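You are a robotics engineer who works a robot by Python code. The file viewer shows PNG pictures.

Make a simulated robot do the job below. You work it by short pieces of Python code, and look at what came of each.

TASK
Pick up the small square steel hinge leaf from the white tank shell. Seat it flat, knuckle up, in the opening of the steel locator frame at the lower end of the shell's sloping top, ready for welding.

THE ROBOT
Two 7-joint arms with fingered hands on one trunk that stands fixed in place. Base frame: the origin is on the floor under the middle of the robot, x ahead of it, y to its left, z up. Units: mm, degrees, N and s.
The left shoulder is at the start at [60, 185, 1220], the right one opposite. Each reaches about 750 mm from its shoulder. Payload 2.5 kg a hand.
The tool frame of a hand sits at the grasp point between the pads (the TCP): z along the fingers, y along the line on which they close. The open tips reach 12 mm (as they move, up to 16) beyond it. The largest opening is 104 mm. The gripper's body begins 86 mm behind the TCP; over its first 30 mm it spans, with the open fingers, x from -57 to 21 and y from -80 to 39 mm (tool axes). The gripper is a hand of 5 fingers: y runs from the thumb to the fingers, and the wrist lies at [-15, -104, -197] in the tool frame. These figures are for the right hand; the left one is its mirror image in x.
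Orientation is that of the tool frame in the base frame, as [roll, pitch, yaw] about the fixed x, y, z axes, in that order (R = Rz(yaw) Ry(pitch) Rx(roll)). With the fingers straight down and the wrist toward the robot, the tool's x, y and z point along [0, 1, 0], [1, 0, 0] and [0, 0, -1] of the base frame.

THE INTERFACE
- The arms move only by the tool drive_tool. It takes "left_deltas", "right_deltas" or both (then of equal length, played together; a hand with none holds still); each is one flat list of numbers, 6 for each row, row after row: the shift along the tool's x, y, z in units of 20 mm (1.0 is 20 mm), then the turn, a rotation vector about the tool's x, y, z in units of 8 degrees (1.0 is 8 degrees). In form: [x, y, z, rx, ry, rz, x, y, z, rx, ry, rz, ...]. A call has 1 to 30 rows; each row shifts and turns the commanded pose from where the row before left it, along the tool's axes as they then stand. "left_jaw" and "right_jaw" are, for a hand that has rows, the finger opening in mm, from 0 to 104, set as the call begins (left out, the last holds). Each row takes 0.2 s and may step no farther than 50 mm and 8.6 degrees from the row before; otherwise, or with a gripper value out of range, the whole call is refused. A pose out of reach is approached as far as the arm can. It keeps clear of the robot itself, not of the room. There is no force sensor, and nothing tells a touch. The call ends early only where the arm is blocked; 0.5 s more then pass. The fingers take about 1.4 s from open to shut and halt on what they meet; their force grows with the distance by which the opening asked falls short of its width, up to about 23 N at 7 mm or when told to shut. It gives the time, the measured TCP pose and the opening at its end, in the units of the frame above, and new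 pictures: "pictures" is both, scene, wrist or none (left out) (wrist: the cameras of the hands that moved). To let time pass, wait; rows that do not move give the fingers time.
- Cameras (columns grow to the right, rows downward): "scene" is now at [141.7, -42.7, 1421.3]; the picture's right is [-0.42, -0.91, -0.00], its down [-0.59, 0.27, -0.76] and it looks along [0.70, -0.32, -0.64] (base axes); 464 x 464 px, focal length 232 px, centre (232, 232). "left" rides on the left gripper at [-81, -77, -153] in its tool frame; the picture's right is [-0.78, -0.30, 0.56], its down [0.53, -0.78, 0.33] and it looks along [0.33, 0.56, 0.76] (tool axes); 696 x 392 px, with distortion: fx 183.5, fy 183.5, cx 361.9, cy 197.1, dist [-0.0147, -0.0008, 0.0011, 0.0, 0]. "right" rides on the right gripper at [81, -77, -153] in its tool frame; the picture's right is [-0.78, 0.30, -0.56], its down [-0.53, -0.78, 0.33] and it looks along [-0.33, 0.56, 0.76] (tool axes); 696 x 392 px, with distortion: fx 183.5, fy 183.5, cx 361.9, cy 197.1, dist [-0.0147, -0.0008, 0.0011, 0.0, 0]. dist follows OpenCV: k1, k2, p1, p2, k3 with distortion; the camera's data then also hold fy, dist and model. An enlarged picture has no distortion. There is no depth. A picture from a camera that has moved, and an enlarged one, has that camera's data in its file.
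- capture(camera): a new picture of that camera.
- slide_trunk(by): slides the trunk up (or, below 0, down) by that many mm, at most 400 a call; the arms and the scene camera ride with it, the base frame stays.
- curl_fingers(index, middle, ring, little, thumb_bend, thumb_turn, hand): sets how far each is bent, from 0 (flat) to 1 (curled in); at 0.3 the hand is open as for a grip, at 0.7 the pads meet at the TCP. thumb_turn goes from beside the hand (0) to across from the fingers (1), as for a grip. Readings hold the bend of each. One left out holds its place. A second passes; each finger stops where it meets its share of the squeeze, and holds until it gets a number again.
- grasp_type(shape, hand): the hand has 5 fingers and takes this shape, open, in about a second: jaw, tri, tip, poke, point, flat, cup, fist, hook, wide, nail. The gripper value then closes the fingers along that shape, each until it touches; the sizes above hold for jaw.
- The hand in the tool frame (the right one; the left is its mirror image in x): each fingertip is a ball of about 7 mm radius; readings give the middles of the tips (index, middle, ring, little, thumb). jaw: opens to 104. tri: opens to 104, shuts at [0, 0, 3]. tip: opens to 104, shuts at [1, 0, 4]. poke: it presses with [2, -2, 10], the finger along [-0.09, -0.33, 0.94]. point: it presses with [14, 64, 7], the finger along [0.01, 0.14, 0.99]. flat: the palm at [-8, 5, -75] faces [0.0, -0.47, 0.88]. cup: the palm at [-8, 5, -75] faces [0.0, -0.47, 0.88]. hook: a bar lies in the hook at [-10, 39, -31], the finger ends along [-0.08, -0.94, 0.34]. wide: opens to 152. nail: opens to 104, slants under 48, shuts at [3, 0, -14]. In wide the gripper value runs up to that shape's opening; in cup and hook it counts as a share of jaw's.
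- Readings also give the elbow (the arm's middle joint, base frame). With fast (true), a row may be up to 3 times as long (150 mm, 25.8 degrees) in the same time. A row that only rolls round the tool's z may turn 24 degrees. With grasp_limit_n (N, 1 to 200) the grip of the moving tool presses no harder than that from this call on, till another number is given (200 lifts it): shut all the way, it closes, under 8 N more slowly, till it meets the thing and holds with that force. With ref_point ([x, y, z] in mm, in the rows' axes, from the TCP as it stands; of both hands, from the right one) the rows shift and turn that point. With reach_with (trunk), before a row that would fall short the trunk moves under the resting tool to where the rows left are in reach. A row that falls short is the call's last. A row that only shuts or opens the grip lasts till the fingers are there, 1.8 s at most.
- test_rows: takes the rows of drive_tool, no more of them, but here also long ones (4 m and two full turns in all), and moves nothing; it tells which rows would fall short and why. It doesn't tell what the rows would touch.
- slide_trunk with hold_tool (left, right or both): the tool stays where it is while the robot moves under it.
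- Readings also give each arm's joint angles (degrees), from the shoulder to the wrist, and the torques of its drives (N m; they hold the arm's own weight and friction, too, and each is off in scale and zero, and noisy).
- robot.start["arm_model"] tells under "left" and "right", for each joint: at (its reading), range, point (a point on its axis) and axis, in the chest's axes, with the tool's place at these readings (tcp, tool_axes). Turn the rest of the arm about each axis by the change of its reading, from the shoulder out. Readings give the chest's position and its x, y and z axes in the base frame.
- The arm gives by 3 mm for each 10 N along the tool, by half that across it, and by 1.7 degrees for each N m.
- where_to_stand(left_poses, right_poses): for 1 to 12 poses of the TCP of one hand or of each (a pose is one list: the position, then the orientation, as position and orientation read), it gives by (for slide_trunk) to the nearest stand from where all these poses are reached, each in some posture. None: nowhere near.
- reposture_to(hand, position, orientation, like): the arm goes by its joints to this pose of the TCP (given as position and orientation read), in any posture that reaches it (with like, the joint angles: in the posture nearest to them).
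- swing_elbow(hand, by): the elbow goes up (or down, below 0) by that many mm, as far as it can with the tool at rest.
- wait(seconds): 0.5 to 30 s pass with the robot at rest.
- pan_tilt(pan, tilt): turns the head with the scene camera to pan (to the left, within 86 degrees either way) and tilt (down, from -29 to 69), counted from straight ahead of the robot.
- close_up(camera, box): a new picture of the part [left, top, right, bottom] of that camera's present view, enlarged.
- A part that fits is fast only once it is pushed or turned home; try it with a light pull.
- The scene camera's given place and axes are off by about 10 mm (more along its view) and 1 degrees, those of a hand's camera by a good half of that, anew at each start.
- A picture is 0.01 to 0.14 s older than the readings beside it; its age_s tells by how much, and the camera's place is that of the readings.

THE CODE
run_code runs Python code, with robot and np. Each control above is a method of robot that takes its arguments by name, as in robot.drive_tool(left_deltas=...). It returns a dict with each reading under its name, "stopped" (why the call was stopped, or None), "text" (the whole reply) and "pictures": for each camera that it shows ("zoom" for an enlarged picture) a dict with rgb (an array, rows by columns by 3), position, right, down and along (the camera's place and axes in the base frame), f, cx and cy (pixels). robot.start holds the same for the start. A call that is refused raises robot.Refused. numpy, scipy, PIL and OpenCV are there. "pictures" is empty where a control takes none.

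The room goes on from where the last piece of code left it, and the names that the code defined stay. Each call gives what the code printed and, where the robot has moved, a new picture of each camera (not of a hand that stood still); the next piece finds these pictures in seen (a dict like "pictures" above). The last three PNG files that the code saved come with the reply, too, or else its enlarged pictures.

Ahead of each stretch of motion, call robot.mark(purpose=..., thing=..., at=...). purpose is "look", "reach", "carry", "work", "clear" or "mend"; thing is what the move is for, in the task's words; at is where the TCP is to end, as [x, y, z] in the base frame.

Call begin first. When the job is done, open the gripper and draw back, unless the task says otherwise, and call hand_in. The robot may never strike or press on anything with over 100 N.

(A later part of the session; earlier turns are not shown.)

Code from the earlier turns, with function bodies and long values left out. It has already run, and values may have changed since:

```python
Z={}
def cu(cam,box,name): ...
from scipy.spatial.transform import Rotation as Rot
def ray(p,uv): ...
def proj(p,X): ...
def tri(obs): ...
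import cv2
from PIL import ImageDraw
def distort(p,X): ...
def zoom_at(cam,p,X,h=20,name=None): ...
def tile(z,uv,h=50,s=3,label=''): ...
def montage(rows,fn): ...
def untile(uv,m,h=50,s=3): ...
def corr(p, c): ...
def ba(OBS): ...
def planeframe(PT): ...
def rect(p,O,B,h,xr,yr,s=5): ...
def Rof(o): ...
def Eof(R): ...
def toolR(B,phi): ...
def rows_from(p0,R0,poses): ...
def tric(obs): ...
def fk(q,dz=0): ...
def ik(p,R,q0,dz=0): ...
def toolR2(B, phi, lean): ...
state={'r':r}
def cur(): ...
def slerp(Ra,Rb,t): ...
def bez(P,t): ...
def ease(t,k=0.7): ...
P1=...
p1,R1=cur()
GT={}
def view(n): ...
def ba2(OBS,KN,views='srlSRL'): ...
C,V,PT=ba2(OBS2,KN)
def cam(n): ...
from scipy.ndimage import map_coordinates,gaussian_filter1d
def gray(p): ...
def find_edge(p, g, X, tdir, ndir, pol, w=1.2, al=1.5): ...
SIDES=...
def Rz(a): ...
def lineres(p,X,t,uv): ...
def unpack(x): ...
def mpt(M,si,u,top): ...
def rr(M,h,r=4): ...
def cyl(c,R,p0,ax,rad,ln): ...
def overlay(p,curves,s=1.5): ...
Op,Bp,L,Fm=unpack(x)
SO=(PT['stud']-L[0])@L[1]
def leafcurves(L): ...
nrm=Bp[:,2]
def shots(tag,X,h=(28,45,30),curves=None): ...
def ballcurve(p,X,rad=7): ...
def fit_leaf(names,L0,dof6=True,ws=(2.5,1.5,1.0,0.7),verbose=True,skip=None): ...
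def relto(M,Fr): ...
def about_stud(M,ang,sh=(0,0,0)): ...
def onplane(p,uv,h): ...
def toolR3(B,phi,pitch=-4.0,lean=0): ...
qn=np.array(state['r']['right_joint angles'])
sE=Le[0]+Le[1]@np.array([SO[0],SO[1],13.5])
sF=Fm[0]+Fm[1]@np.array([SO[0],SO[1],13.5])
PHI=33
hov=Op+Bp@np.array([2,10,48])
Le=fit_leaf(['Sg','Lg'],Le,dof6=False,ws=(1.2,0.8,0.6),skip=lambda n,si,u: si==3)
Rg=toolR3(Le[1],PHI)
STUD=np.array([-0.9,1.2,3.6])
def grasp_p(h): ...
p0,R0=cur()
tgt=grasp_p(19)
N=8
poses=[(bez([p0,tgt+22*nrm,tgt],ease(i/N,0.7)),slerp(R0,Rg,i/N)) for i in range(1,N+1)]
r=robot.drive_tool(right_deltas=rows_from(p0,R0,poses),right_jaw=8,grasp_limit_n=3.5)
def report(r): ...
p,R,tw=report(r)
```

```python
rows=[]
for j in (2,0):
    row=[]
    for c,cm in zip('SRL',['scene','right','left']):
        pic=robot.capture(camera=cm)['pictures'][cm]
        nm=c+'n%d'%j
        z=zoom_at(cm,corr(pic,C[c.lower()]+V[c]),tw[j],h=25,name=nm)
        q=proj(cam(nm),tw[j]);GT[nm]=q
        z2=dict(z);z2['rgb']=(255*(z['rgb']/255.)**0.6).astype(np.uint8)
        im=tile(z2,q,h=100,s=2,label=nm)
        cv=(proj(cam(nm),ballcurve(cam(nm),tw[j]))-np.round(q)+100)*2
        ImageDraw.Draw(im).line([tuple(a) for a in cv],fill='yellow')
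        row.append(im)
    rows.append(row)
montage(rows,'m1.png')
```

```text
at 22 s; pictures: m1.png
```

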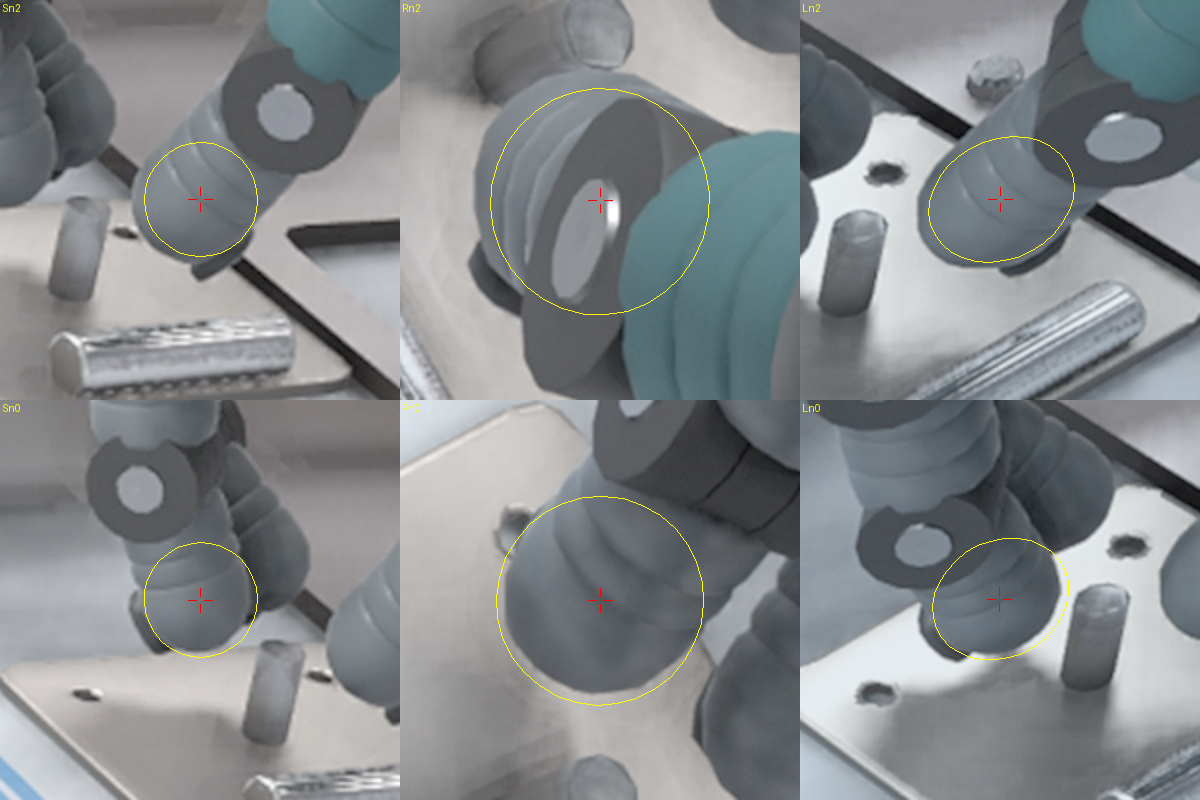

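```python
Rg=toolR3(Le[1],PHI,pitch=-2.5)
STUD=np.array([-2.0,1.0,3.6])
p0,R0=cur()
tgt=grasp_p(10.4)
poses=[(tgt+7*nrm,Rg),(tgt+3*nrm,Rg),(tgt,Rg)]
r=robot.drive_tool(right_deltas=rows_from(p0,R0,poses));state['r']=r
p,R,tw=report(r);print(tgt,Eof(Rg));print('tips rel stud base',(tw-Le[0])@Le[1]-[SO[0],SO[1],0]);print('stud in tool',(Le[0]+Le[1]@np.array([SO[0],SO[1],10.4])-p)@R)
RAD=[6.9,6.9,8.1]
shots('i',Le[0]+8*nrm,h=(22,35,22),curves=lambda p:leafcurves(Le)+[(ballcurve(p,t,a),'yellow') for t,a in zip(tw,RAD)])
```

```text
clock 23.0
stopped None
right_position [551.4, -222.4, 1115.7]
right_orientation [171.1, -15.0, 131.3]
right_opening 7.1
right_bend [0.66, 0.67, 0.95, 0.96, 0.68, 1.0]
right_fingertips [[9.0, 11.1, 4.2], [-9.2, 11.5, 4.7], [0.0, -11.7, 2.8]]
right_joint angles [-63.5, 130.3, 57.2, 65.0, 149.7, -56.1, -38.8]
[ 551.93 -225.02 1115.64] [170.74 -14.77 131.15]
tips rel stud base [[  2.26  17.32   9.51]
 [ 12.55   2.31   8.95]
 [-11.95  -2.7   10.04]]
stud in tool [-4.27 -0.21  2.84]
at 26 s; pictures: scene, right, m_S.png, m_R.png, m_L.png
```

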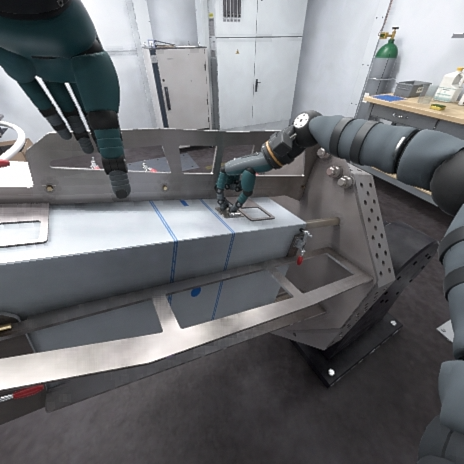

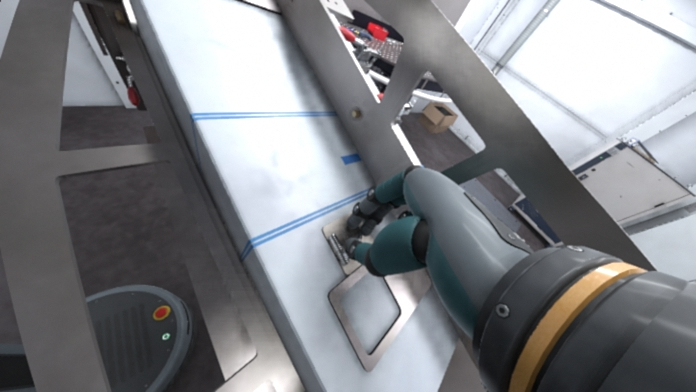

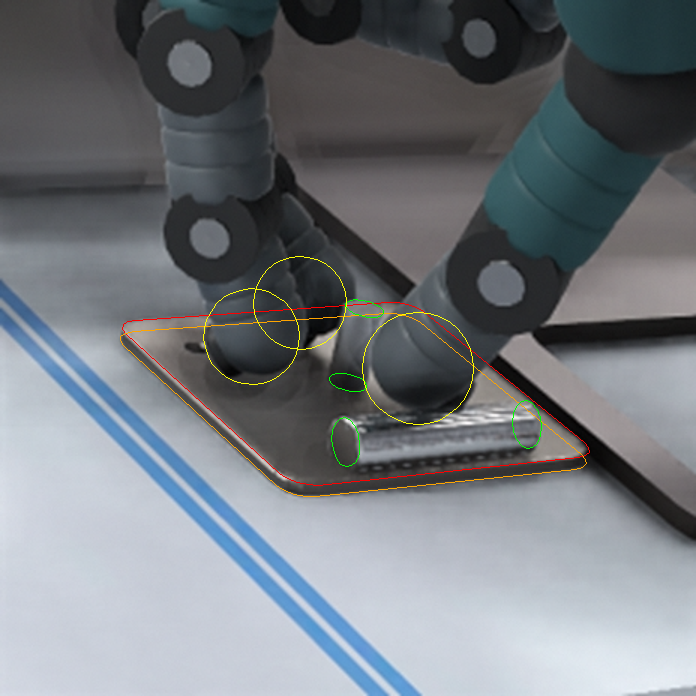

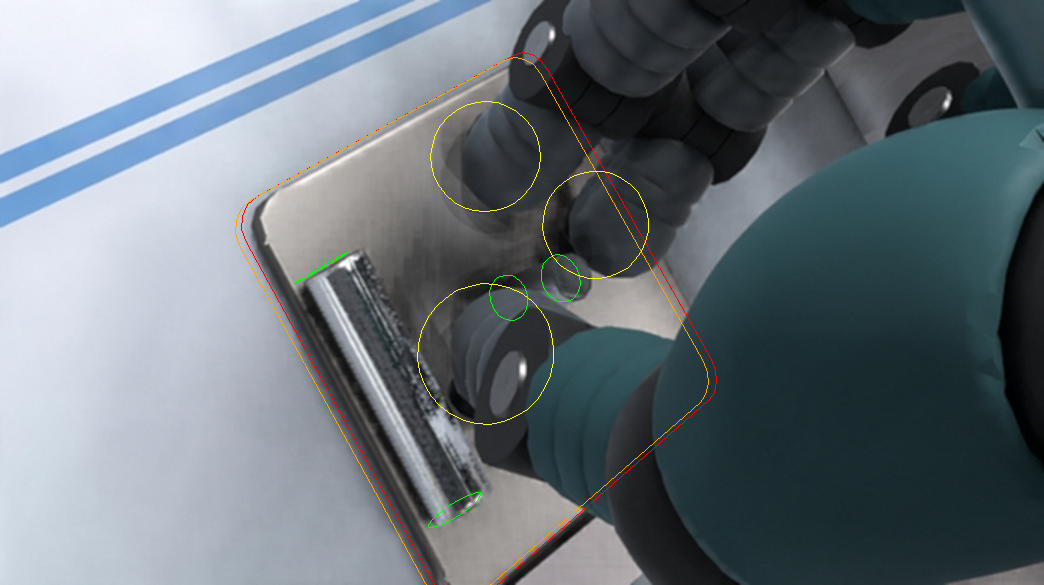

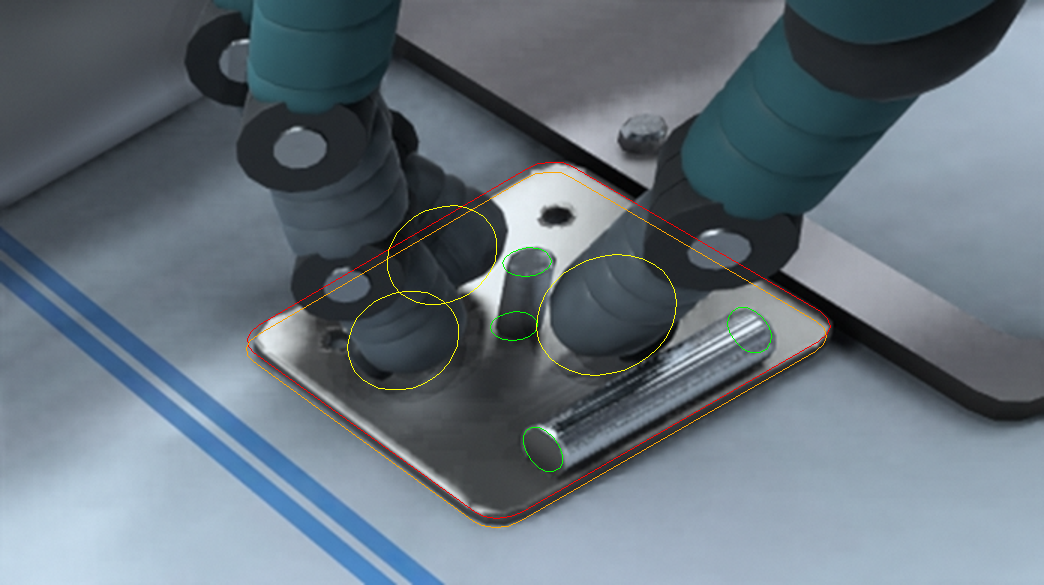

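```python
def camR(p):
    R=np.stack([p['right'],p['down'],p['along']],1);U,_,Vt=np.linalg.svd(R);return U@Vt
Mr=R1.T@camR(P1['right']);Mt=(P1['right']['position']-p1)@R1
print(Mt)
def tcp_from(pic):
    R=camR(pic)@Mr.T;return pic['position']-R@Mt,R
for nm in ['Rb','Rc','Rd','Re','Rf','Rg','Rh','Ri']:
    a,b=tcp_from(Z[nm]);print(nm,a,Eof(b))
a,b=tcp_from(seen['right']);print('seen',a,Eof(b))
p,R=tcp_from(robot.capture(camera='right')['pictures']['right']);print('now',p,Eof(R))
tw=p+np.array(r['right_fingertips'])[[0,1,4]]@R.T
print('tips rel stud base',(tw-Le[0])@Le[1]-[SO[0],SO[1],0]);print('stud in tool',(Le[0]+Le[1]@np.array([SO[0],SO[1],10.4])-p)@R)
shots('j',Le[0]+8*nrm,h=(22,35,22),curves=lambda p:leafcurves(Le)+[(ballcurve(p,t,a),'yellow') for t,a in zip(tw,RAD)])
```

```text
[  79.23  -78.78 -152.87]
Rb [ 526.08 -169.13 1136.99] [168.92   6.28 147.22]
Rc [ 523.97 -168.03 1133.08] [168.91   6.26 147.2 ]
Rd [ 524.07 -168.01 1132.99] [168.91   6.26 147.21]
Re [ 524.05 -168.04 1132.86] [168.93   6.27 147.22]
Rf [ 538.6  -232.13 1150.74] [169.31 -14.67 130.63]
Rg [ 538.6  -232.13 1150.74] [169.31 -14.67 130.63]
Rh [ 554.46 -228.65 1122.68] [169.27 -14.73 130.7 ]
Ri [ 554.33 -223.1  1115.52] [171.22 -14.95 131.06]
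seen [ 554.31 -223.12 1115.51] [171.23 -14.94 131.06]
now [ 554.42 -223.13 1115.61] [171.22 -14.94 131.06]
tips rel stud base [[ 5.21 16.23  9.83]
 [15.44  1.17  9.29]
 [-9.08 -3.73 10.39]]
stud in tool [-1.79 -2.06  3.13]
at 32 s; pictures: m_S.png, m_R.png, m_L.png
```

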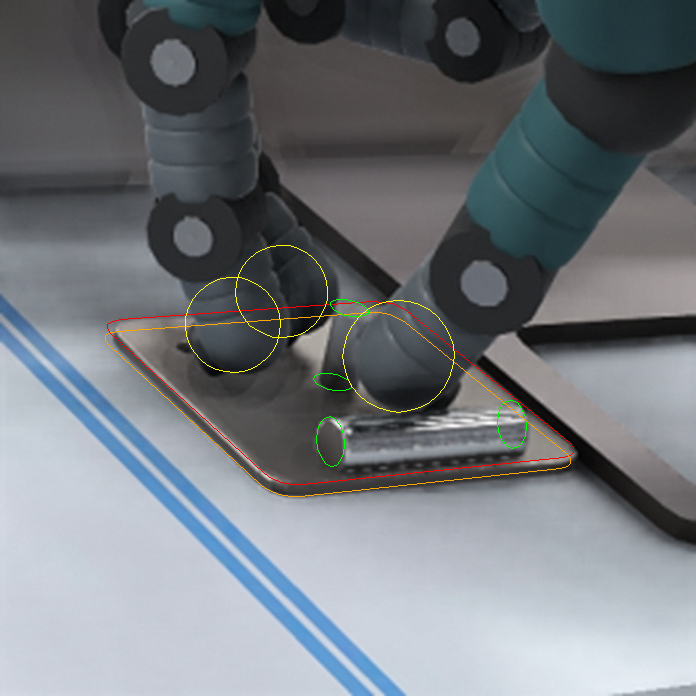

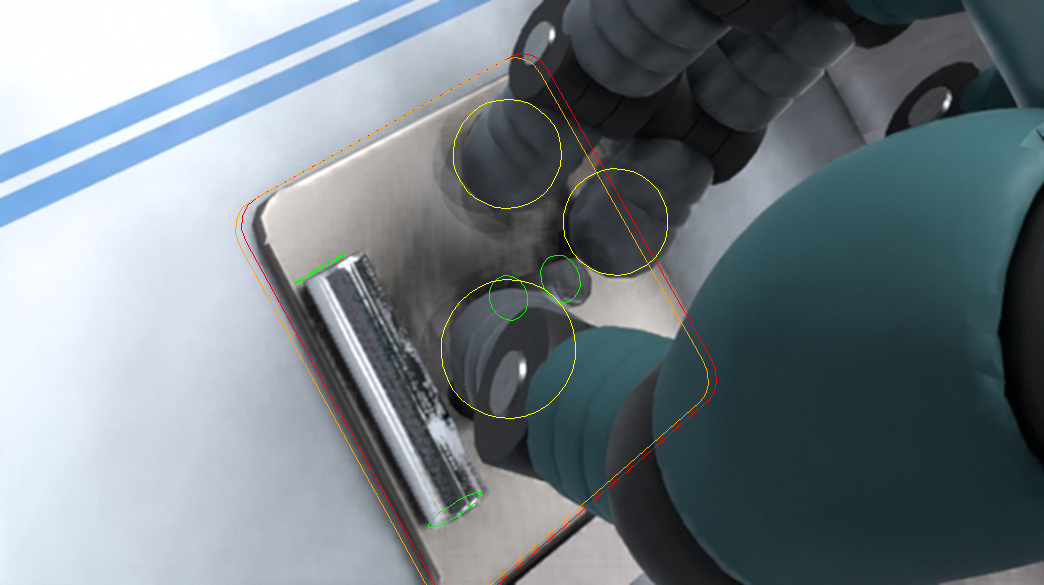

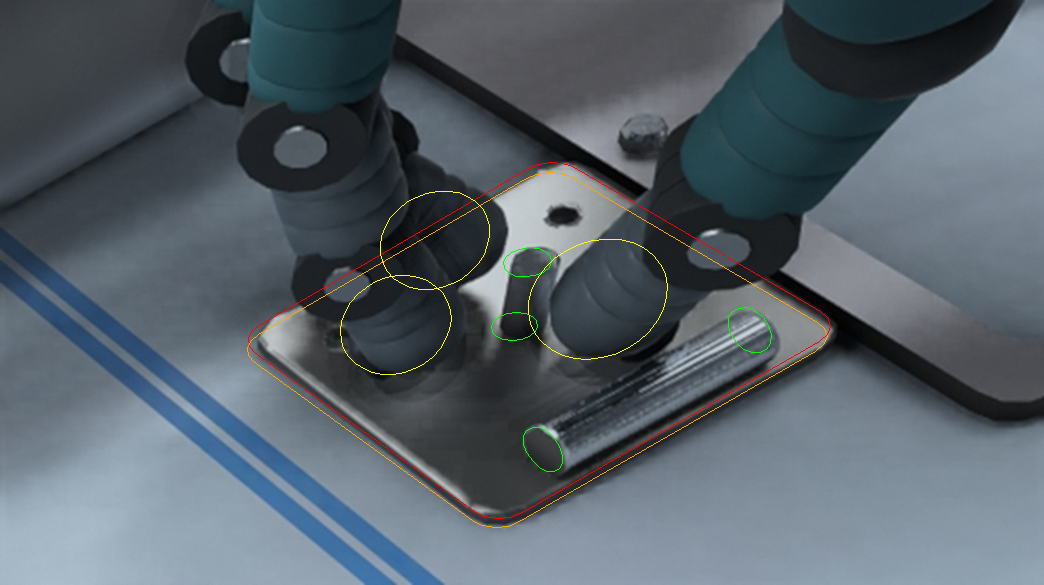

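```python
r=robot.drive_tool(right_deltas=[0,-1.1/20,0,0,0,0]*2,right_jaw=2);state['r']=r
p,R,tw=report(r)
r=robot.curl_fingers(index=0.705,hand='right');state['r']=r
p,R,tw=report(r)
PICS={cm:robot.capture(camera=cm)['pictures'][cm] for cm in ['scene','right','left']}
def zs(tag,X,h=(22,35,22),which='SRL',pics=None):
    for c,cm,hh in zip('SRL',['scene','right','left'],h):
        if c in which: zoom_at(cm,corr((pics or PICS)[cm],C[c.lower()]+V[c]),X,h=hh,name=c+tag)
def show(tag,curves,which='SRL'):
    for c in which: overlay(cam(c+tag),curves(cam(c+tag))).save('m_'+c+'.png')
zs('k',Le[0]+8*nrm)
show('k',lambda p:leafcurves(Le))
```

```text
clock 36.5
stopped None
right_position [551.4, -224.1, 1115.4]
right_orientation [171.1, -15.0, 131.3]
right_opening 0.0
right_bend [0.71, 0.7, 0.97, 0.97, 0.71, 1.0]
right_fingertips [[8.6, 3.9, 4.3], [-7.5, 7.7, 3.6], [-0.3, -7.6, 3.1]]
right_joint angles [-63.3, 130.0, 57.1, 65.5, 149.6, -55.9, -38.7]
clock 37.6
stopped None
right_position [551.4, -224.2, 1115.7]
right_orientation [171.1, -15.0, 131.3]
right_opening 0.7
right_bend [0.7, 0.7, 0.99, 0.99, 0.7, 1.0]
right_fingertips [[7.7, 5.8, 3.7], [-9.6, 7.1, 3.7], [-0.3, -7.6, 3.1]]
right_joint angles [-63.3, 130.0, 57.1, 65.5, 149.6, -55.9, -38.7]
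at 39 s; pictures: scene, right, m_S.png, m_R.png, m_L.png
```

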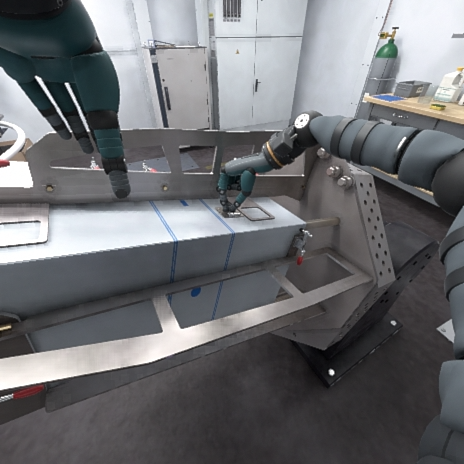

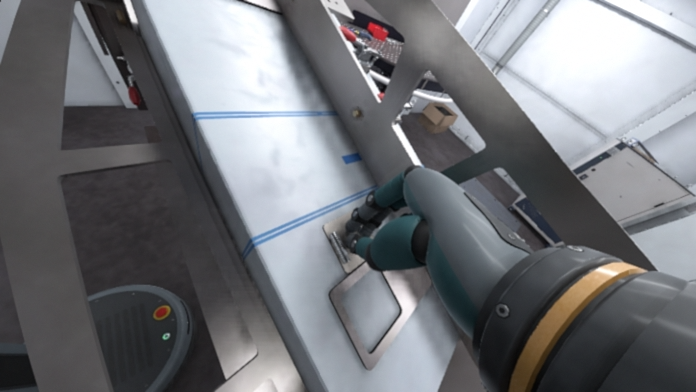

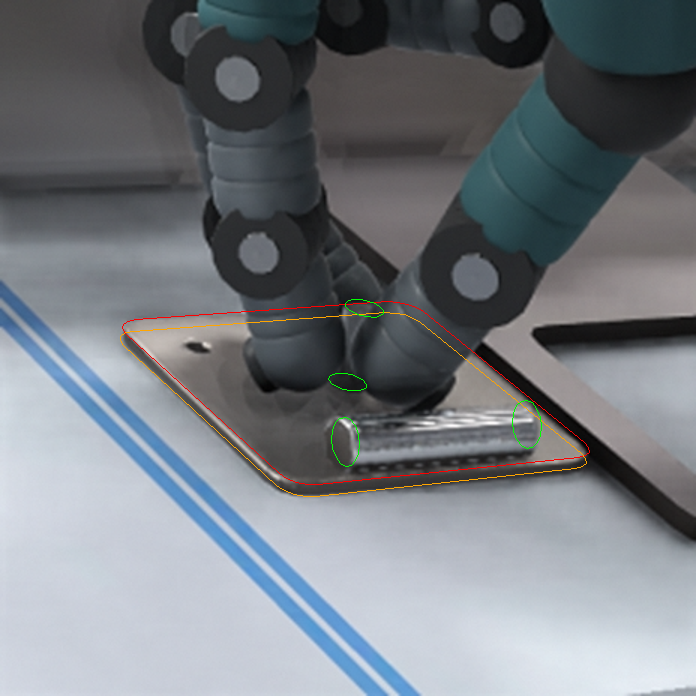

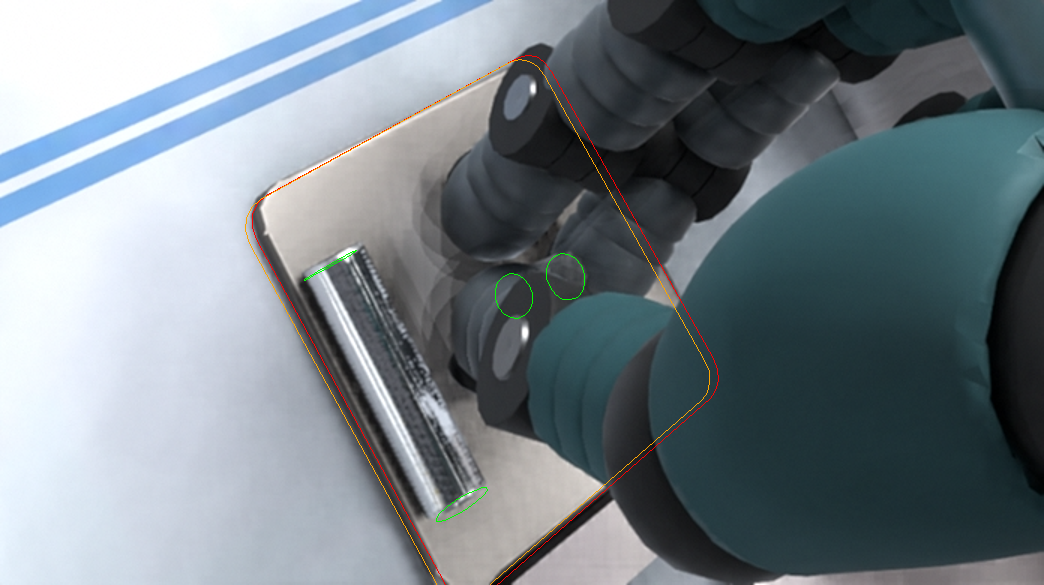

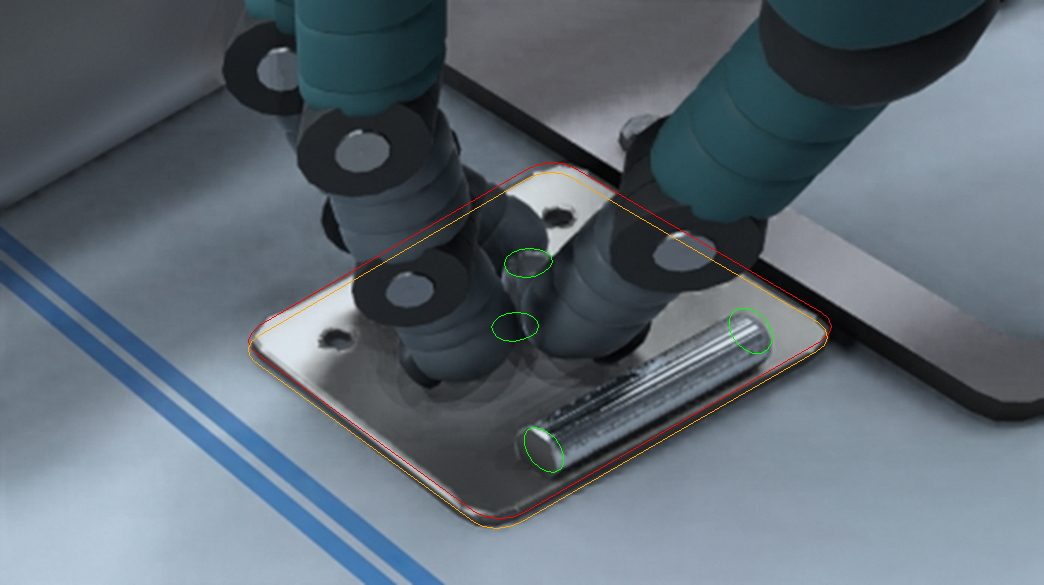

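```python
Lk=fit_leaf(['Sk','Lk'],Le,dof6=True,ws=(1.2,0.8,0.6),skip=lambda n,si,u: si==3);print(relto(Lk,Fm))
r=robot.curl_fingers(index=0.712,middle=0.707,thumb_bend=0.712,hand='right');state['r']=r
p,R,tw=report(r)
Rc=Rg.copy()   # commanded orientation
up=Bp@np.array([0,1.0,7.5])
robot.mark(purpose="carry",thing="steel hinge leaf",at=[float(v) for v in sF])
def shift_rows(R,pts):
    out=[];last=np.zeros(3)
    for q in pts:
        out+=[float(v) for v in R.T@(q-last)/20]+[0,0,0];last=q
    return out
r=robot.drive_tool(right_deltas=shift_rows(R,[up*0.4,up]));state['r']=r
zs('m',Le[0]+15*nrm,which='SL')
p,R,tw=report(r)
Lm0=(Lk[0]+up,Lk[1],Lk[2],Lk[3])
show('m',lambda p:leafcurves(Lm0)+[(rr(Fm,Fm[3]),'red')],which='SL')
```

```text
{('Sk', 1): (13, -0.03), ('Sk', 2): (15, 0.02), ('Lk', 0): (1, -0.07), ('Lk', 1): (6, 0.01), ('Lk', 2): (15, -0.01)}
(array([16.81, 64.71, -0.58]), array([-0.22,  0.11, -0.45]))
clock 44.2
stopped None
right_position [551.4, -223.9, 1115.3]
right_orientation [171.1, -15.0, 131.3]
right_opening 0.8
right_bend [0.69, 0.69, 0.99, 0.99, 0.69, 1.0]
right_fingertips [[7.4, 6.8, 3.7], [-10.7, 7.5, 3.8], [0.2, -6.6, 1.7]]
right_joint angles [-63.3, 130.0, 57.1, 65.6, 149.6, -55.8, -38.7]
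clock 45.2
stopped None
right_position [551.3, -224.6, 1123.8]
right_orientation [171.0, -15.0, 131.3]
right_opening 0.0
right_bend [0.69, 0.7, 0.99, 0.99, 0.72, 1.0]
right_fingertips [[7.4, 6.8, 3.7], [-10.2, 6.0, 3.2], [-0.3, -6.3, 2.2]]
right_joint angles [-62.5, 130.0, 57.2, 64.9, 149.5, -57.0, -38.3]
at 45 s; pictures: scene, right, m_S.png, m_L.png
```

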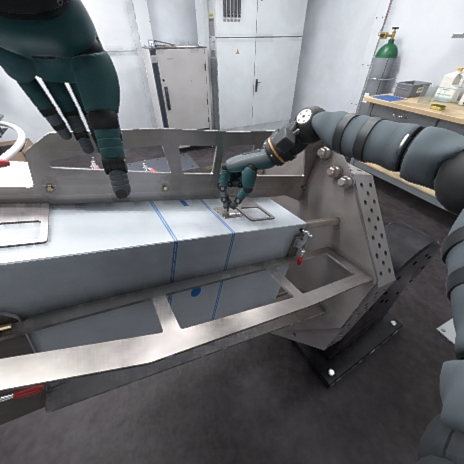

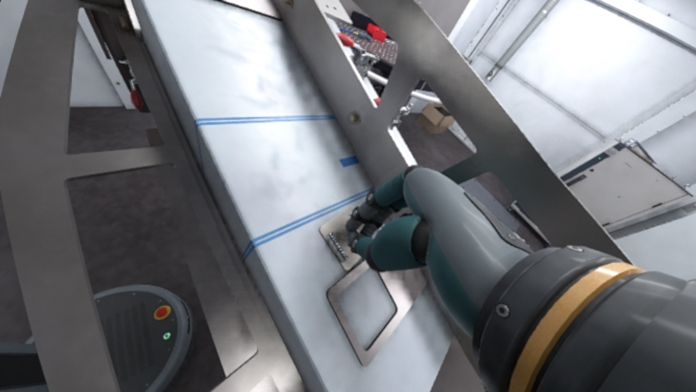

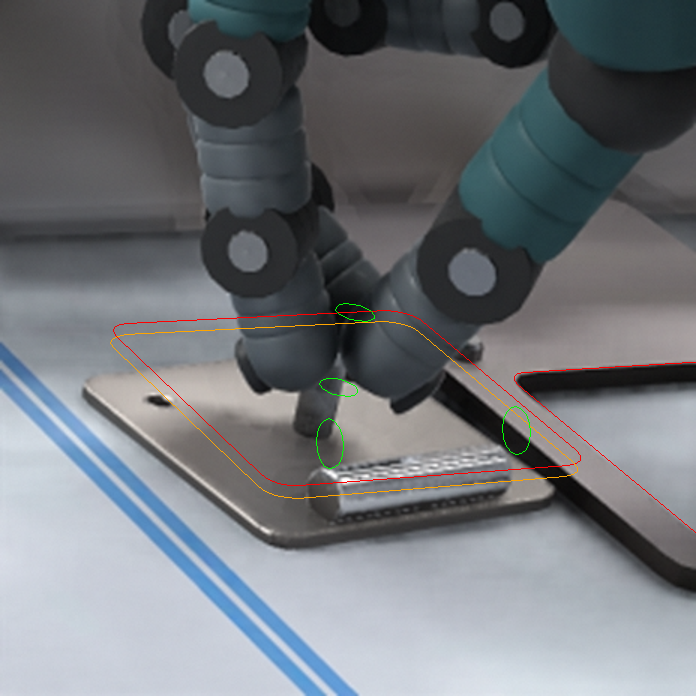

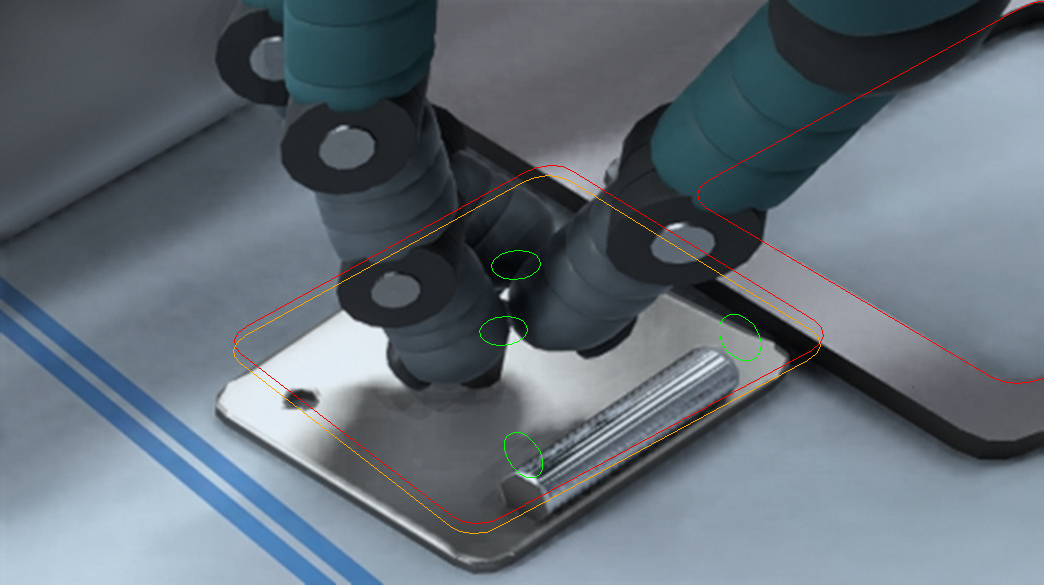

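```python
# R camera views resampled into one tool-fixed virtual view: columns ~ tool -x
def toolcam(nm):
    z=dict(Z[nm]);z['position']=Mt.copy();z['right'],z['down'],z['along']=Mr.T
    return corr(z,C['r']+V['R'])
def virt(p,X,upv,half=16,s=15,gam=0.55):
    d=X-p['position'];d/=np.linalg.norm(d);u=np.cross(d,upv);u/=np.linalg.norm(u);v=np.cross(d,u)
    a=(np.arange(2*half*s)+0.5)/s-half
    Q=X+a[None,:,None]*u+a[:,None,None]*v
    uv=proj(p,Q).astype(np.float32)-0.5
    im=cv2.remap(p['rgb'],uv[...,0],uv[...,1],cv2.INTER_CUBIC)
    vc={'position':p['position'],'right':u,'down':v,'along':d,'f':np.linalg.norm(X-p['position'])*s,'cx':half*s,'cy':half*s,'rgb':(255*np.clip(im/200.,0,1)**gam).astype(np.uint8)}
    return vc
VC={}
ims=[]
for nm,tips in [('Ra',[[-0.6,17.8,4],[-0.5,-19.2,2.5]]),('Rb',[[0.1,14.8,4],[-0.4,-15.6,2.7]]),('Rc',[[1.2,6.6,3.8],[0.1,-10.5,2.6]])]:
    vc=virt(toolcam(nm),np.array([0,-1,3.4]),np.array([0,1,0.]),half=26,s=12);VC[nm]=vc
    im=overlay(vc,[(ballcurve(vc,np.array(t,float),a),'yellow') for t,a in zip(tips,(6.6,8.0))],s=1)
    ims.append(im.crop((112,0,512,624)))
montage([ims],'m1.png')
```

```text
at 45 s; pictures: m1.png
```

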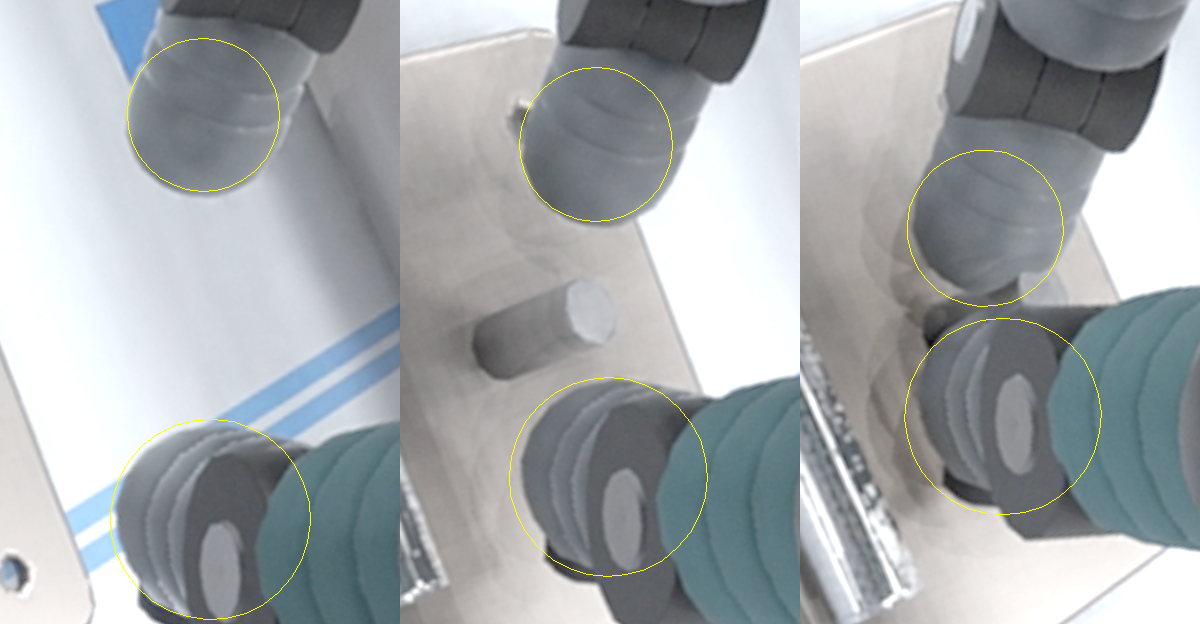

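```python
import time
HOLES=np.array([[16.25,17.95,1.8],[16.25,-17.95,1.8]])
def model_pts(p,M,nu=13,skip=()):
    P=[];Nn=[];T=[];S=[]
    for si,(nn,tt,ax) in enumerate(SIDES):
        if si in skip: continue
        X=M[0]+M[1]@(nn*M[2][ax]);top=0 if (p['position']-X)@(M[1]@nn)>0 else 1
        for u in np.linspace(-20,20,nu):
            P.append(nn*M[2][ax]+tt*u+[0,0,M[3]*top]);Nn.append(nn);T.append(tt);S.append(si)
    return np.array(P),np.array(Nn),np.array(T),np.array(S)
PIV=np.array([SO[0],SO[1],10.])
def applyy(M,y):
    R=Rot.from_rotvec(y[3:],degrees=True).as_matrix()
    return (M[0]+M[1]@(y[:3]+PIV-R@PIV),M[1]@R,M[2],M[3])
def samp(g,uv):
    sh=uv.shape[:-1];m=(uv.reshape(-1,uv.shape[-2],2)-0.5).astype(np.float32)
    return cv2.remap(g,m[...,0].copy(),m[...,1].copy(),cv2.INTER_LINEAR,borderMode=cv2.BORDER_REPLICATE).reshape(sh)
def fast_fit(cams,M0,sg,seed=0,nit=7,ns=1500,skip=()):
    sg=np.array(sg,float);rs=np.random.default_rng(seed);D=[]
    for p in cams:
        g=np.log(p['rgb'].mean(2,dtype=np.float32)+25);P,Nn,T,S=model_pts(p,M0,9,skip)
        ppm=p['f']/np.linalg.norm(M0[0]-p['position'])
        D.append((p,g,P,Nn,ppm))
    ring=np.array([[1,0,0],[-1,0,0],[0,1,0],[0,-1,0.]])*3.2
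    mu=np.zeros(6);cov=np.diag(sg**2)
    for it in range(nit):
        w=[1.3,1.1,0.9,0.7,0.6,0.5,0.45,0.45,0.45][it]
        Y=rs.multivariate_normal(mu,cov,ns);Rm=Rot.from_rotvec(Y[:,3:],degrees=True).as_matrix()
        RW=M0[1]@Rm;tW=M0[0]+(Y[:,:3]+PIV-Rm@PIV)@M0[1].T
        sc=-0.5*((Y/sg)**2).sum(1)*0.25
        for p,g,P,Nn,ppm in D:
            gb=cv2.GaussianBlur(g,(0,0),w*ppm*0.4)
            Q=np.vstack([P+w*Nn,P-w*Nn,HOLES,(HOLES[:,None]+ring).reshape(-1,3)])
            Rc_=np.stack([p['right'],p['down'],p['along']])
            X=Q@(Rc_@RW).transpose(0,2,1)+((tW-p['position'])@Rc_.T)[:,None]
            v=samp(gb,X[...,:2]/X[...,2:]*p['f']+[p['cx'],p['cy']]);n=len(P)
            sc+=np.clip(v[:,:n]-v[:,n:2*n],0,0.45).sum(1)*np.float32(1.5)
            sc+=3*np.clip(v[:,2*n+2:].reshape(ns,2,4).min(2)-v[:,2*n:2*n+2],0,0.5).sum(1)
        el=Y[np.argsort(-sc)[:ns//25]];mu=el.mean(0);cov=np.cov(el.T)*1.5+np.diag((sg*0.01)**2)
    return refine(cams,applyy(M0,mu),sg,skip=skip)
def refine(cams,M,sg,skip=(),ws=(0.9,0.6)):
    sg=np.array(sg,float)
    for w in ws:
        E=[]
        for ci,p in enumerate(cams):
            g=np.log(p['rgb'].mean(2,dtype=np.float32)+25);P,Nn,T,S=model_pts(p,M,15,skip)
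            s=np.linspace(-w-0.3,w+0.3,41);a=np.linspace(-1,1,5)
            Q=P[:,None,None]+s[None,:,None,None]*Nn[:,None,None]+a[None,None,:,None]*T[:,None,None]
            pr=samp(g,proj(p,M[0]+Q@M[1].T)).mean(2)
            ds=s[1]-s[0];d=gaussian_filter1d(pr,0.12/ds,order=1,axis=1,mode='nearest')/ds
            i=d.argmax(1);k=np.arange(len(P));ok=(np.abs(s[i])<w)&(d[k,i]>0.18)&(pr[:,-1]>np.log(80+25))
            X=M[0]+(P+s[i][:,None]*Nn)@M[1].T;dd=X-p['position'];m=np.cross(dd,T@M[1].T);m/=np.linalg.norm(m,axis=1)[:,None]
            E.append((P[ok],m[ok],m[ok]@p['position'],S[ok]+10*ci))
        P,m,c,S=[np.concatenate(a) for a in zip(*E)]
        for k in range(4):
            res=((M[0]+P@M[1].T)*m).sum(1)-c;ml=m@M[1]
            J=np.hstack([ml,np.cross(P-PIV,ml)*np.pi/180]);W=1/(1+(res/0.2)**2)/0.25**2
            H=J.T@(J*W[:,None])+np.diag(1/sg**2);M=applyy(M,-np.linalg.solve(H,J.T@(W*res)))
    res=((M[0]+P@M[1].T)*m).sum(1)-c;good=np.abs(res)<0.25
    return M,{int(s_):int((good&(S==s_)).sum()) for s_ in np.unique(S)},np.sqrt(np.diag(np.linalg.inv(H)))
def pivrel(M,Fr): return (M[0]+M[1]@PIV-Fr[0]-Fr[1]@PIV)@Fr[1],Rot.from_matrix(Fr[1].T@M[1]).as_rotvec(degrees=True)
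SG=[2,2,1.2,3,3,6]
for tag,M0 in [('b',L),('c',L),('k',Le),('m',Le),('k',applyy(Le,np.array([2,-2,1,4,-3,8.])))]:
    t0=time.time();M,cnt,sd=fast_fit([cam('S'+tag),cam('L'+tag)],M0,SG)
    print(tag,round(time.time()-t0,2),pivrel(M,L if tag in 'bc' else Le),cnt,sd)
```

```text
b 0.28 (array([ 0.03, -0.11, -0.2 ]), array([ 0.01,  0.1 , -0.04])) {0: 6, 1: 15, 2: 15, 3: 10, 10: 8, 11: 14, 12: 15, 13: 8} [0.12 0.08 0.11 0.15 0.13 0.19]
c 0.29 (array([0.48, 1.85, 1.23]), array([ 0.59, -1.8 ,  4.87])) {0: 2, 1: 15, 2: 15, 3: 11, 10: 3, 11: 2, 12: 2, 13: 1} [0.27 0.19 0.22 0.16 0.2  0.27]
k 0.31 (array([-0.38, -0.17,  0.54]), array([-3.16,  0.77, -2.63])) {0: 1, 1: 3, 2: 15, 3: 11, 10: 0, 11: 6, 12: 15, 13: 1} [0.19 0.15 0.16 0.14 0.29 0.31]
m 0.31 (array([0.07, 0.29, 0.32]), array([-4.15, -0.  , -0.62])) {1: 15, 2: 5, 3: 12, 10: 4, 11: 5, 12: 3, 13: 4} [0.19 0.21 0.21 0.19 0.3  0.39]
k 0.22 (array([-0.27, -2.71, -0.04]), array([-0.95, -0.08, -2.65])) {1: 15, 2: 14, 3: 9, 10: 3, 11: 6, 12: 13, 13: 5} [0.17 0.15 0.16 0.15 0.21 0.28]
at 45 s; pictures: none, as the robot has not moved
```

```python
for t in 'abcdefghijkm': print(t,Z['S'+t]['position'],Z['S'+t]['along']*100,Z['L'+t]['position'],Z['L'+t]['along']*100)
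FING=[np.array([[0.,10,4],[0,22,-12],[2,27,-35],[4,25,-75]]),np.array([[0.,-12,3],[0,-25,-12],[0,-42,-35],[0,-45,-70]])]
def logg(p): return np.log(p['rgb'].mean(2,dtype=np.float32)+25)
def grads(g,sig):
    gb=cv2.GaussianBlur(g,(0,0),sig);return cv2.Sobel(gb,cv2.CV_32F,1,0,ksize=3)/8,cv2.Sobel(gb,cv2.CV_32F,0,1,ksize=3)/8
def backproj(p,M,uv):
    d=(uv[:,:1]-p['cx'])/p['f']*p['right']+(uv[:,1:]-p['cy'])/p['f']*p['down']+p['along'];d/=np.linalg.norm(d,axis=1)[:,None]
    o=(p['position']-M[0])@M[1];dl=d@M[1]
    X=o+dl*((1.2-o[2])/dl[:,2])[:,None]
    ok=(np.abs(X[:,0])<27.9)&(np.abs(X[:,1])<28.2)
    c=np.array([-21,5.4]);a=dl[:,[0,2]];b=o[[0,2]]-c;t0=-(a@b)/(a*a).sum(1);r2=((b+a*t0[:,None])**2).sum(1)
    t=t0-np.sqrt(np.clip(3.5**2-r2,0,None)/(a*a).sum(1));K=o+dl*t[:,None];kn=(r2<3.8**2)&(np.abs(K[:,1])<17.5)
    X[kn]=K[kn];return X,ok|kn,d
def learn(p,M,tp,tR,nmax=170,extra=(),skip3=True):
    ppm=p['f']/np.linalg.norm(M[0]-p['position']);gx,gy=grads(logg(p),0.25*ppm);mag=np.hypot(gx,gy)*ppm
    yy,xx=np.nonzero(mag>0.16);m=mag[yy,xx];ux,uy=gx[yy,xx]*ppm/m,gy[yy,xx]*ppm/m
    a=map_coordinates(mag,[yy+uy,xx+ux],order=1);b=map_coordinates(mag,[yy-uy,xx-ux],order=1);k=(m>=a)&(m>b)
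    off=0.5*(b-a)[k]/(a+b-2*m)[k];uv=np.stack([xx[k]+.5+off*ux[k],yy[k]+.5+off*uy[k]],1);n2=np.stack([ux[k],uy[k]],1);m=m[k]
    X,ok,d=backproj(p,M,uv)
    ok&=np.hypot(X[:,0]-2,X[:,1])>13
    if skip3: ok&=X[:,1]>-24
    for f in list(FING)+list(extra):
        fw=tp+f@tR.T
        for i in range(len(fw)-1):
            for s in np.linspace(0,1,8):
                q=fw[i]*(1-s)+fw[i+1]*s-p['position'];ok&=np.linalg.norm(np.cross(d,q),axis=1)>(12 if i<2 else 15)
    idx=np.nonzero(ok)[0];idx=idx[np.argsort(-m[idx])];sel=[]
    for i in idx:
        if not sel or np.min(np.linalg.norm(uv[sel]-uv[i],axis=1))>1.5*ppm: sel.append(i)
    sel=np.array(sel[:nmax])
    # 3D tangent in the plate's plane
    tt=np.stack([-n2[sel,1],n2[sel,0]],1);dv=(tt[:,:1]*p['right']+tt[:,1:]*p['down'])@M[1];dl=d[sel]@M[1]
    T=dv-dl*(dv[:,2]/dl[:,2])[:,None];T/=np.linalg.norm(T,axis=1)[:,None]
    return X[sel],T
def match(cams,tpl,M0,sg,seed=0,ns=900,sched=(1.2,1.0,0.8,0.6,0.5,0.4,0.3,0.25,0.25)):
    sg=np.array(sg,float);rs=np.random.default_rng(seed);mu=np.zeros(6);cov=np.diag(sg**2);gs=[logg(p) for p in cams]
    for w in sched:
        Y=rs.multivariate_normal(mu,cov,ns);Y[0]=mu;Rm=Rot.from_rotvec(Y[:,3:],degrees=True).as_matrix()
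        RW=M0[1]@Rm;tW=M0[0]+(Y[:,:3]+PIV-Rm@PIV)@M0[1].T;sc=-0.5*((Y/sg)**2).sum(1)*1.0;fr=[]
        Mm=applyy(M0,mu)
        for p,g,(P,T) in zip(cams,gs,tpl):
            ppm=p['f']/np.linalg.norm(M0[0]-p['position']);gx,gy=grads(g,w*ppm);mg=np.hypot(gx,gy)+np.float32(0.06/ppm)
            G2=np.dstack([gx/mg,gy/mg])
            t2=proj(p,Mm[0]+(P+T)@Mm[1].T)-proj(p,Mm[0]+P@Mm[1].T);t2/=np.linalg.norm(t2,axis=1)[:,None];n2=np.stack([t2[:,1],-t2[:,0]],1).astype(np.float32)
            Rc_=np.stack([p['right'],p['down'],p['along']])
            X=P.astype(np.float32)@(Rc_@RW).transpose(0,2,1).astype(np.float32)+((tW-p['position'])@Rc_.T)[:,None].astype(np.float32)
            iz=np.float32(p['f'])/X[...,2]
            v=cv2.remap(G2,X[...,0]*iz+np.float32(p['cx']-.5),X[...,1]*iz+np.float32(p['cy']-.5),cv2.INTER_LINEAR)
            s=v[...,0]*n2[:,0]+v[...,1]*n2[:,1];s=np.clip(s,0,1)**2
            sc+=s.sum(1);fr.append(round(float(s[0].mean()),2))
        el=Y[np.argsort(-sc)[:ns//20]];mu=el.mean(0);cov=np.cov(el.T)*1.6+np.diag((sg*0.01)**2)
    return applyy(M0,mu),fr
pb,Rb_=tcp_from(Z['Rb']);pk_,Rk_=tcp_from(Z['Rk'])
mid=[np.array([[-9.,8,4],[-9,20,-12],[-9,25,-35],[-9,25,-75]]),np.array([[8.,8,4],[8,20,-12],[8,25,-35],[8,25,-75]])]
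TB=[learn(cam(c+'b'),L,pb,Rb_,skip3=False) for c in 'SL']
TK=[learn(cam(c+'k'),Lk,pk_,Rk_,extra=mid) for c in 'SL']
print([len(t[0]) for t in TB+TK])
for tn,T_,tag,M0 in [('B',TB,'b',L),('B',TB,'c',L),('B',TB,'k',Le),('B',TB,'g',Le),('B',TB,'m',Le),('K',TK,'b',L),('K',TK,'c',L),('K',TK,'m',Le),('K',TK,'h',Le),('K',TK,'j',Le),('K',TK,'h',applyy(Le,np.array([2,-2,1,4,-3,8.]))),('B',TB,'h',applyy(Le,np.array([-2,-2,-1,-4,-3,-8.])))]:
    t0=time.time();M,fr=match([cam('S'+tag),cam('L'+tag)],T_,M0,SG)
    print(tn,tag,round(time.time()-t0,2),pivrel(M,L if tag in 'bc' else Le),fr)
ims=[]
for c,(P,T) in zip('SL',TK):
    ims.append(overlay(cam(c+'k'),[(Lk[0]+np.array([a-.5*t,a+.5*t])@Lk[1].T,'red') for a,t in zip(P,T)]))
ims[0].save('m_S.png');ims[1].save('m_L.png')
```

```text
a [ 143.2  -42.2 1421.1] [ 69.47 -31.76 -64.54] [ 337.2 -109.8 1466.4] [ 55.41  33.61 -76.15]
b [ 143.3  -42.1 1421.1] [ 69.46 -31.77 -64.54] [ 337.2 -109.8 1466.3] [ 55.42  33.61 -76.15]
c [ 143.3  -42.2 1421.1] [ 69.46 -31.76 -64.54] [ 337.2 -109.9 1466.3] [ 55.42  33.61 -76.15]
d [ 143.2  -42.2 1421.1] [ 69.46 -31.76 -64.54] [ 337.2 -109.9 1466.3] [ 55.42  33.61 -76.15]
e [ 143.3  -42.1 1421.1] [ 69.46 -31.77 -64.54] [ 337.2 -109.9 1466.3] [ 55.42  33.61 -76.15]
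f [ 143.4  -42.5 1421.1] [ 69.46 -31.75 -64.56] [ 337.3 -109.9 1466.3] [ 55.42  33.61 -76.15]
g [ 143.4  -42.5 1421.1] [ 69.46 -31.75 -64.56] [ 337.3 -109.9 1466.3] [ 55.42  33.61 -76.15]
h [ 143.5  -42.5 1421.1] [ 69.45 -31.75 -64.56] [ 337.2 -109.9 1466.4] [ 55.43  33.61 -76.15]
i [ 143.5  -42.5 1421.1] [ 69.45 -31.75 -64.56] [ 337.2 -110.  1466.3] [ 55.42  33.62 -76.15]
j [ 143.4  -42.4 1421.1] [ 69.46 -31.75 -64.56] [ 337.2 -109.9 1466.4] [ 55.42  33.61 -76.15]
k [ 143.4  -42.5 1421.1] [ 69.46 -31.75 -64.56] [ 337.3 -109.9 1466.4] [ 55.42  33.62 -76.15]
m [ 143.5  -42.4 1421.1] [ 69.46 -31.75 -64.56] [ 337.1 -109.9 1466.4] [ 55.44  33.61 -76.14]
[158, 170, 116, 170]
B b 0.25 (array([ 0.02, -0.  , -0.01]), array([ 0.01, -0.01,  0.02])) [0.79, 0.83]
B c 0.23 (array([ 2.32,  0.6 , -0.3 ]), array([ 1.8 , -0.26,  7.72])) [0.45, 0.63]
B k 0.22 (array([ 0.35, -0.31, -0.45]), array([-0.08, -0.23, -2.16])) [0.44, 0.62]
B g 0.28 (array([ 0.23, -0.11, -0.03]), array([-0.33, -0.2 , -0.19])) [0.43, 0.59]
B m 0.22 (array([ 0.94,  2.87, -0.35]), array([-0.42,  0.15,  4.28])) [0.4, 0.59]
K b 0.21 (array([ 0.02, -0.23, -0.53]), array([-0.26,  1.1 , -0.46])) [0.62, 0.64]
K c 0.21 (array([ 2.27,  0.21, -0.83]), array([1.21, 0.72, 7.49])) [0.48, 0.67]
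K m 0.21 (array([ 0.96,  2.66, -0.69]), array([-0.18,  0.33,  4.42])) [0.68, 0.76]
K h 0.2 (array([ 0.37, -0.53, -0.45]), array([-0.45,  0.29, -0.53])) [0.7, 0.74]
K j 0.2 (array([-0.31, -1.18, -0.49]), array([-0.35,  0.01, -1.7 ])) [0.72, 0.78]
K h 0.2 (array([ 0.38, -0.52, -0.44]), array([-0.41,  0.25, -0.49])) [0.7, 0.74]
B h 0.22 (array([ 0.42, -0.43, -0.21]), array([-0.65,  0.09, -0.47])) [0.41, 0.58]
at 45 s; pictures: m_S.png, m_L.png
```

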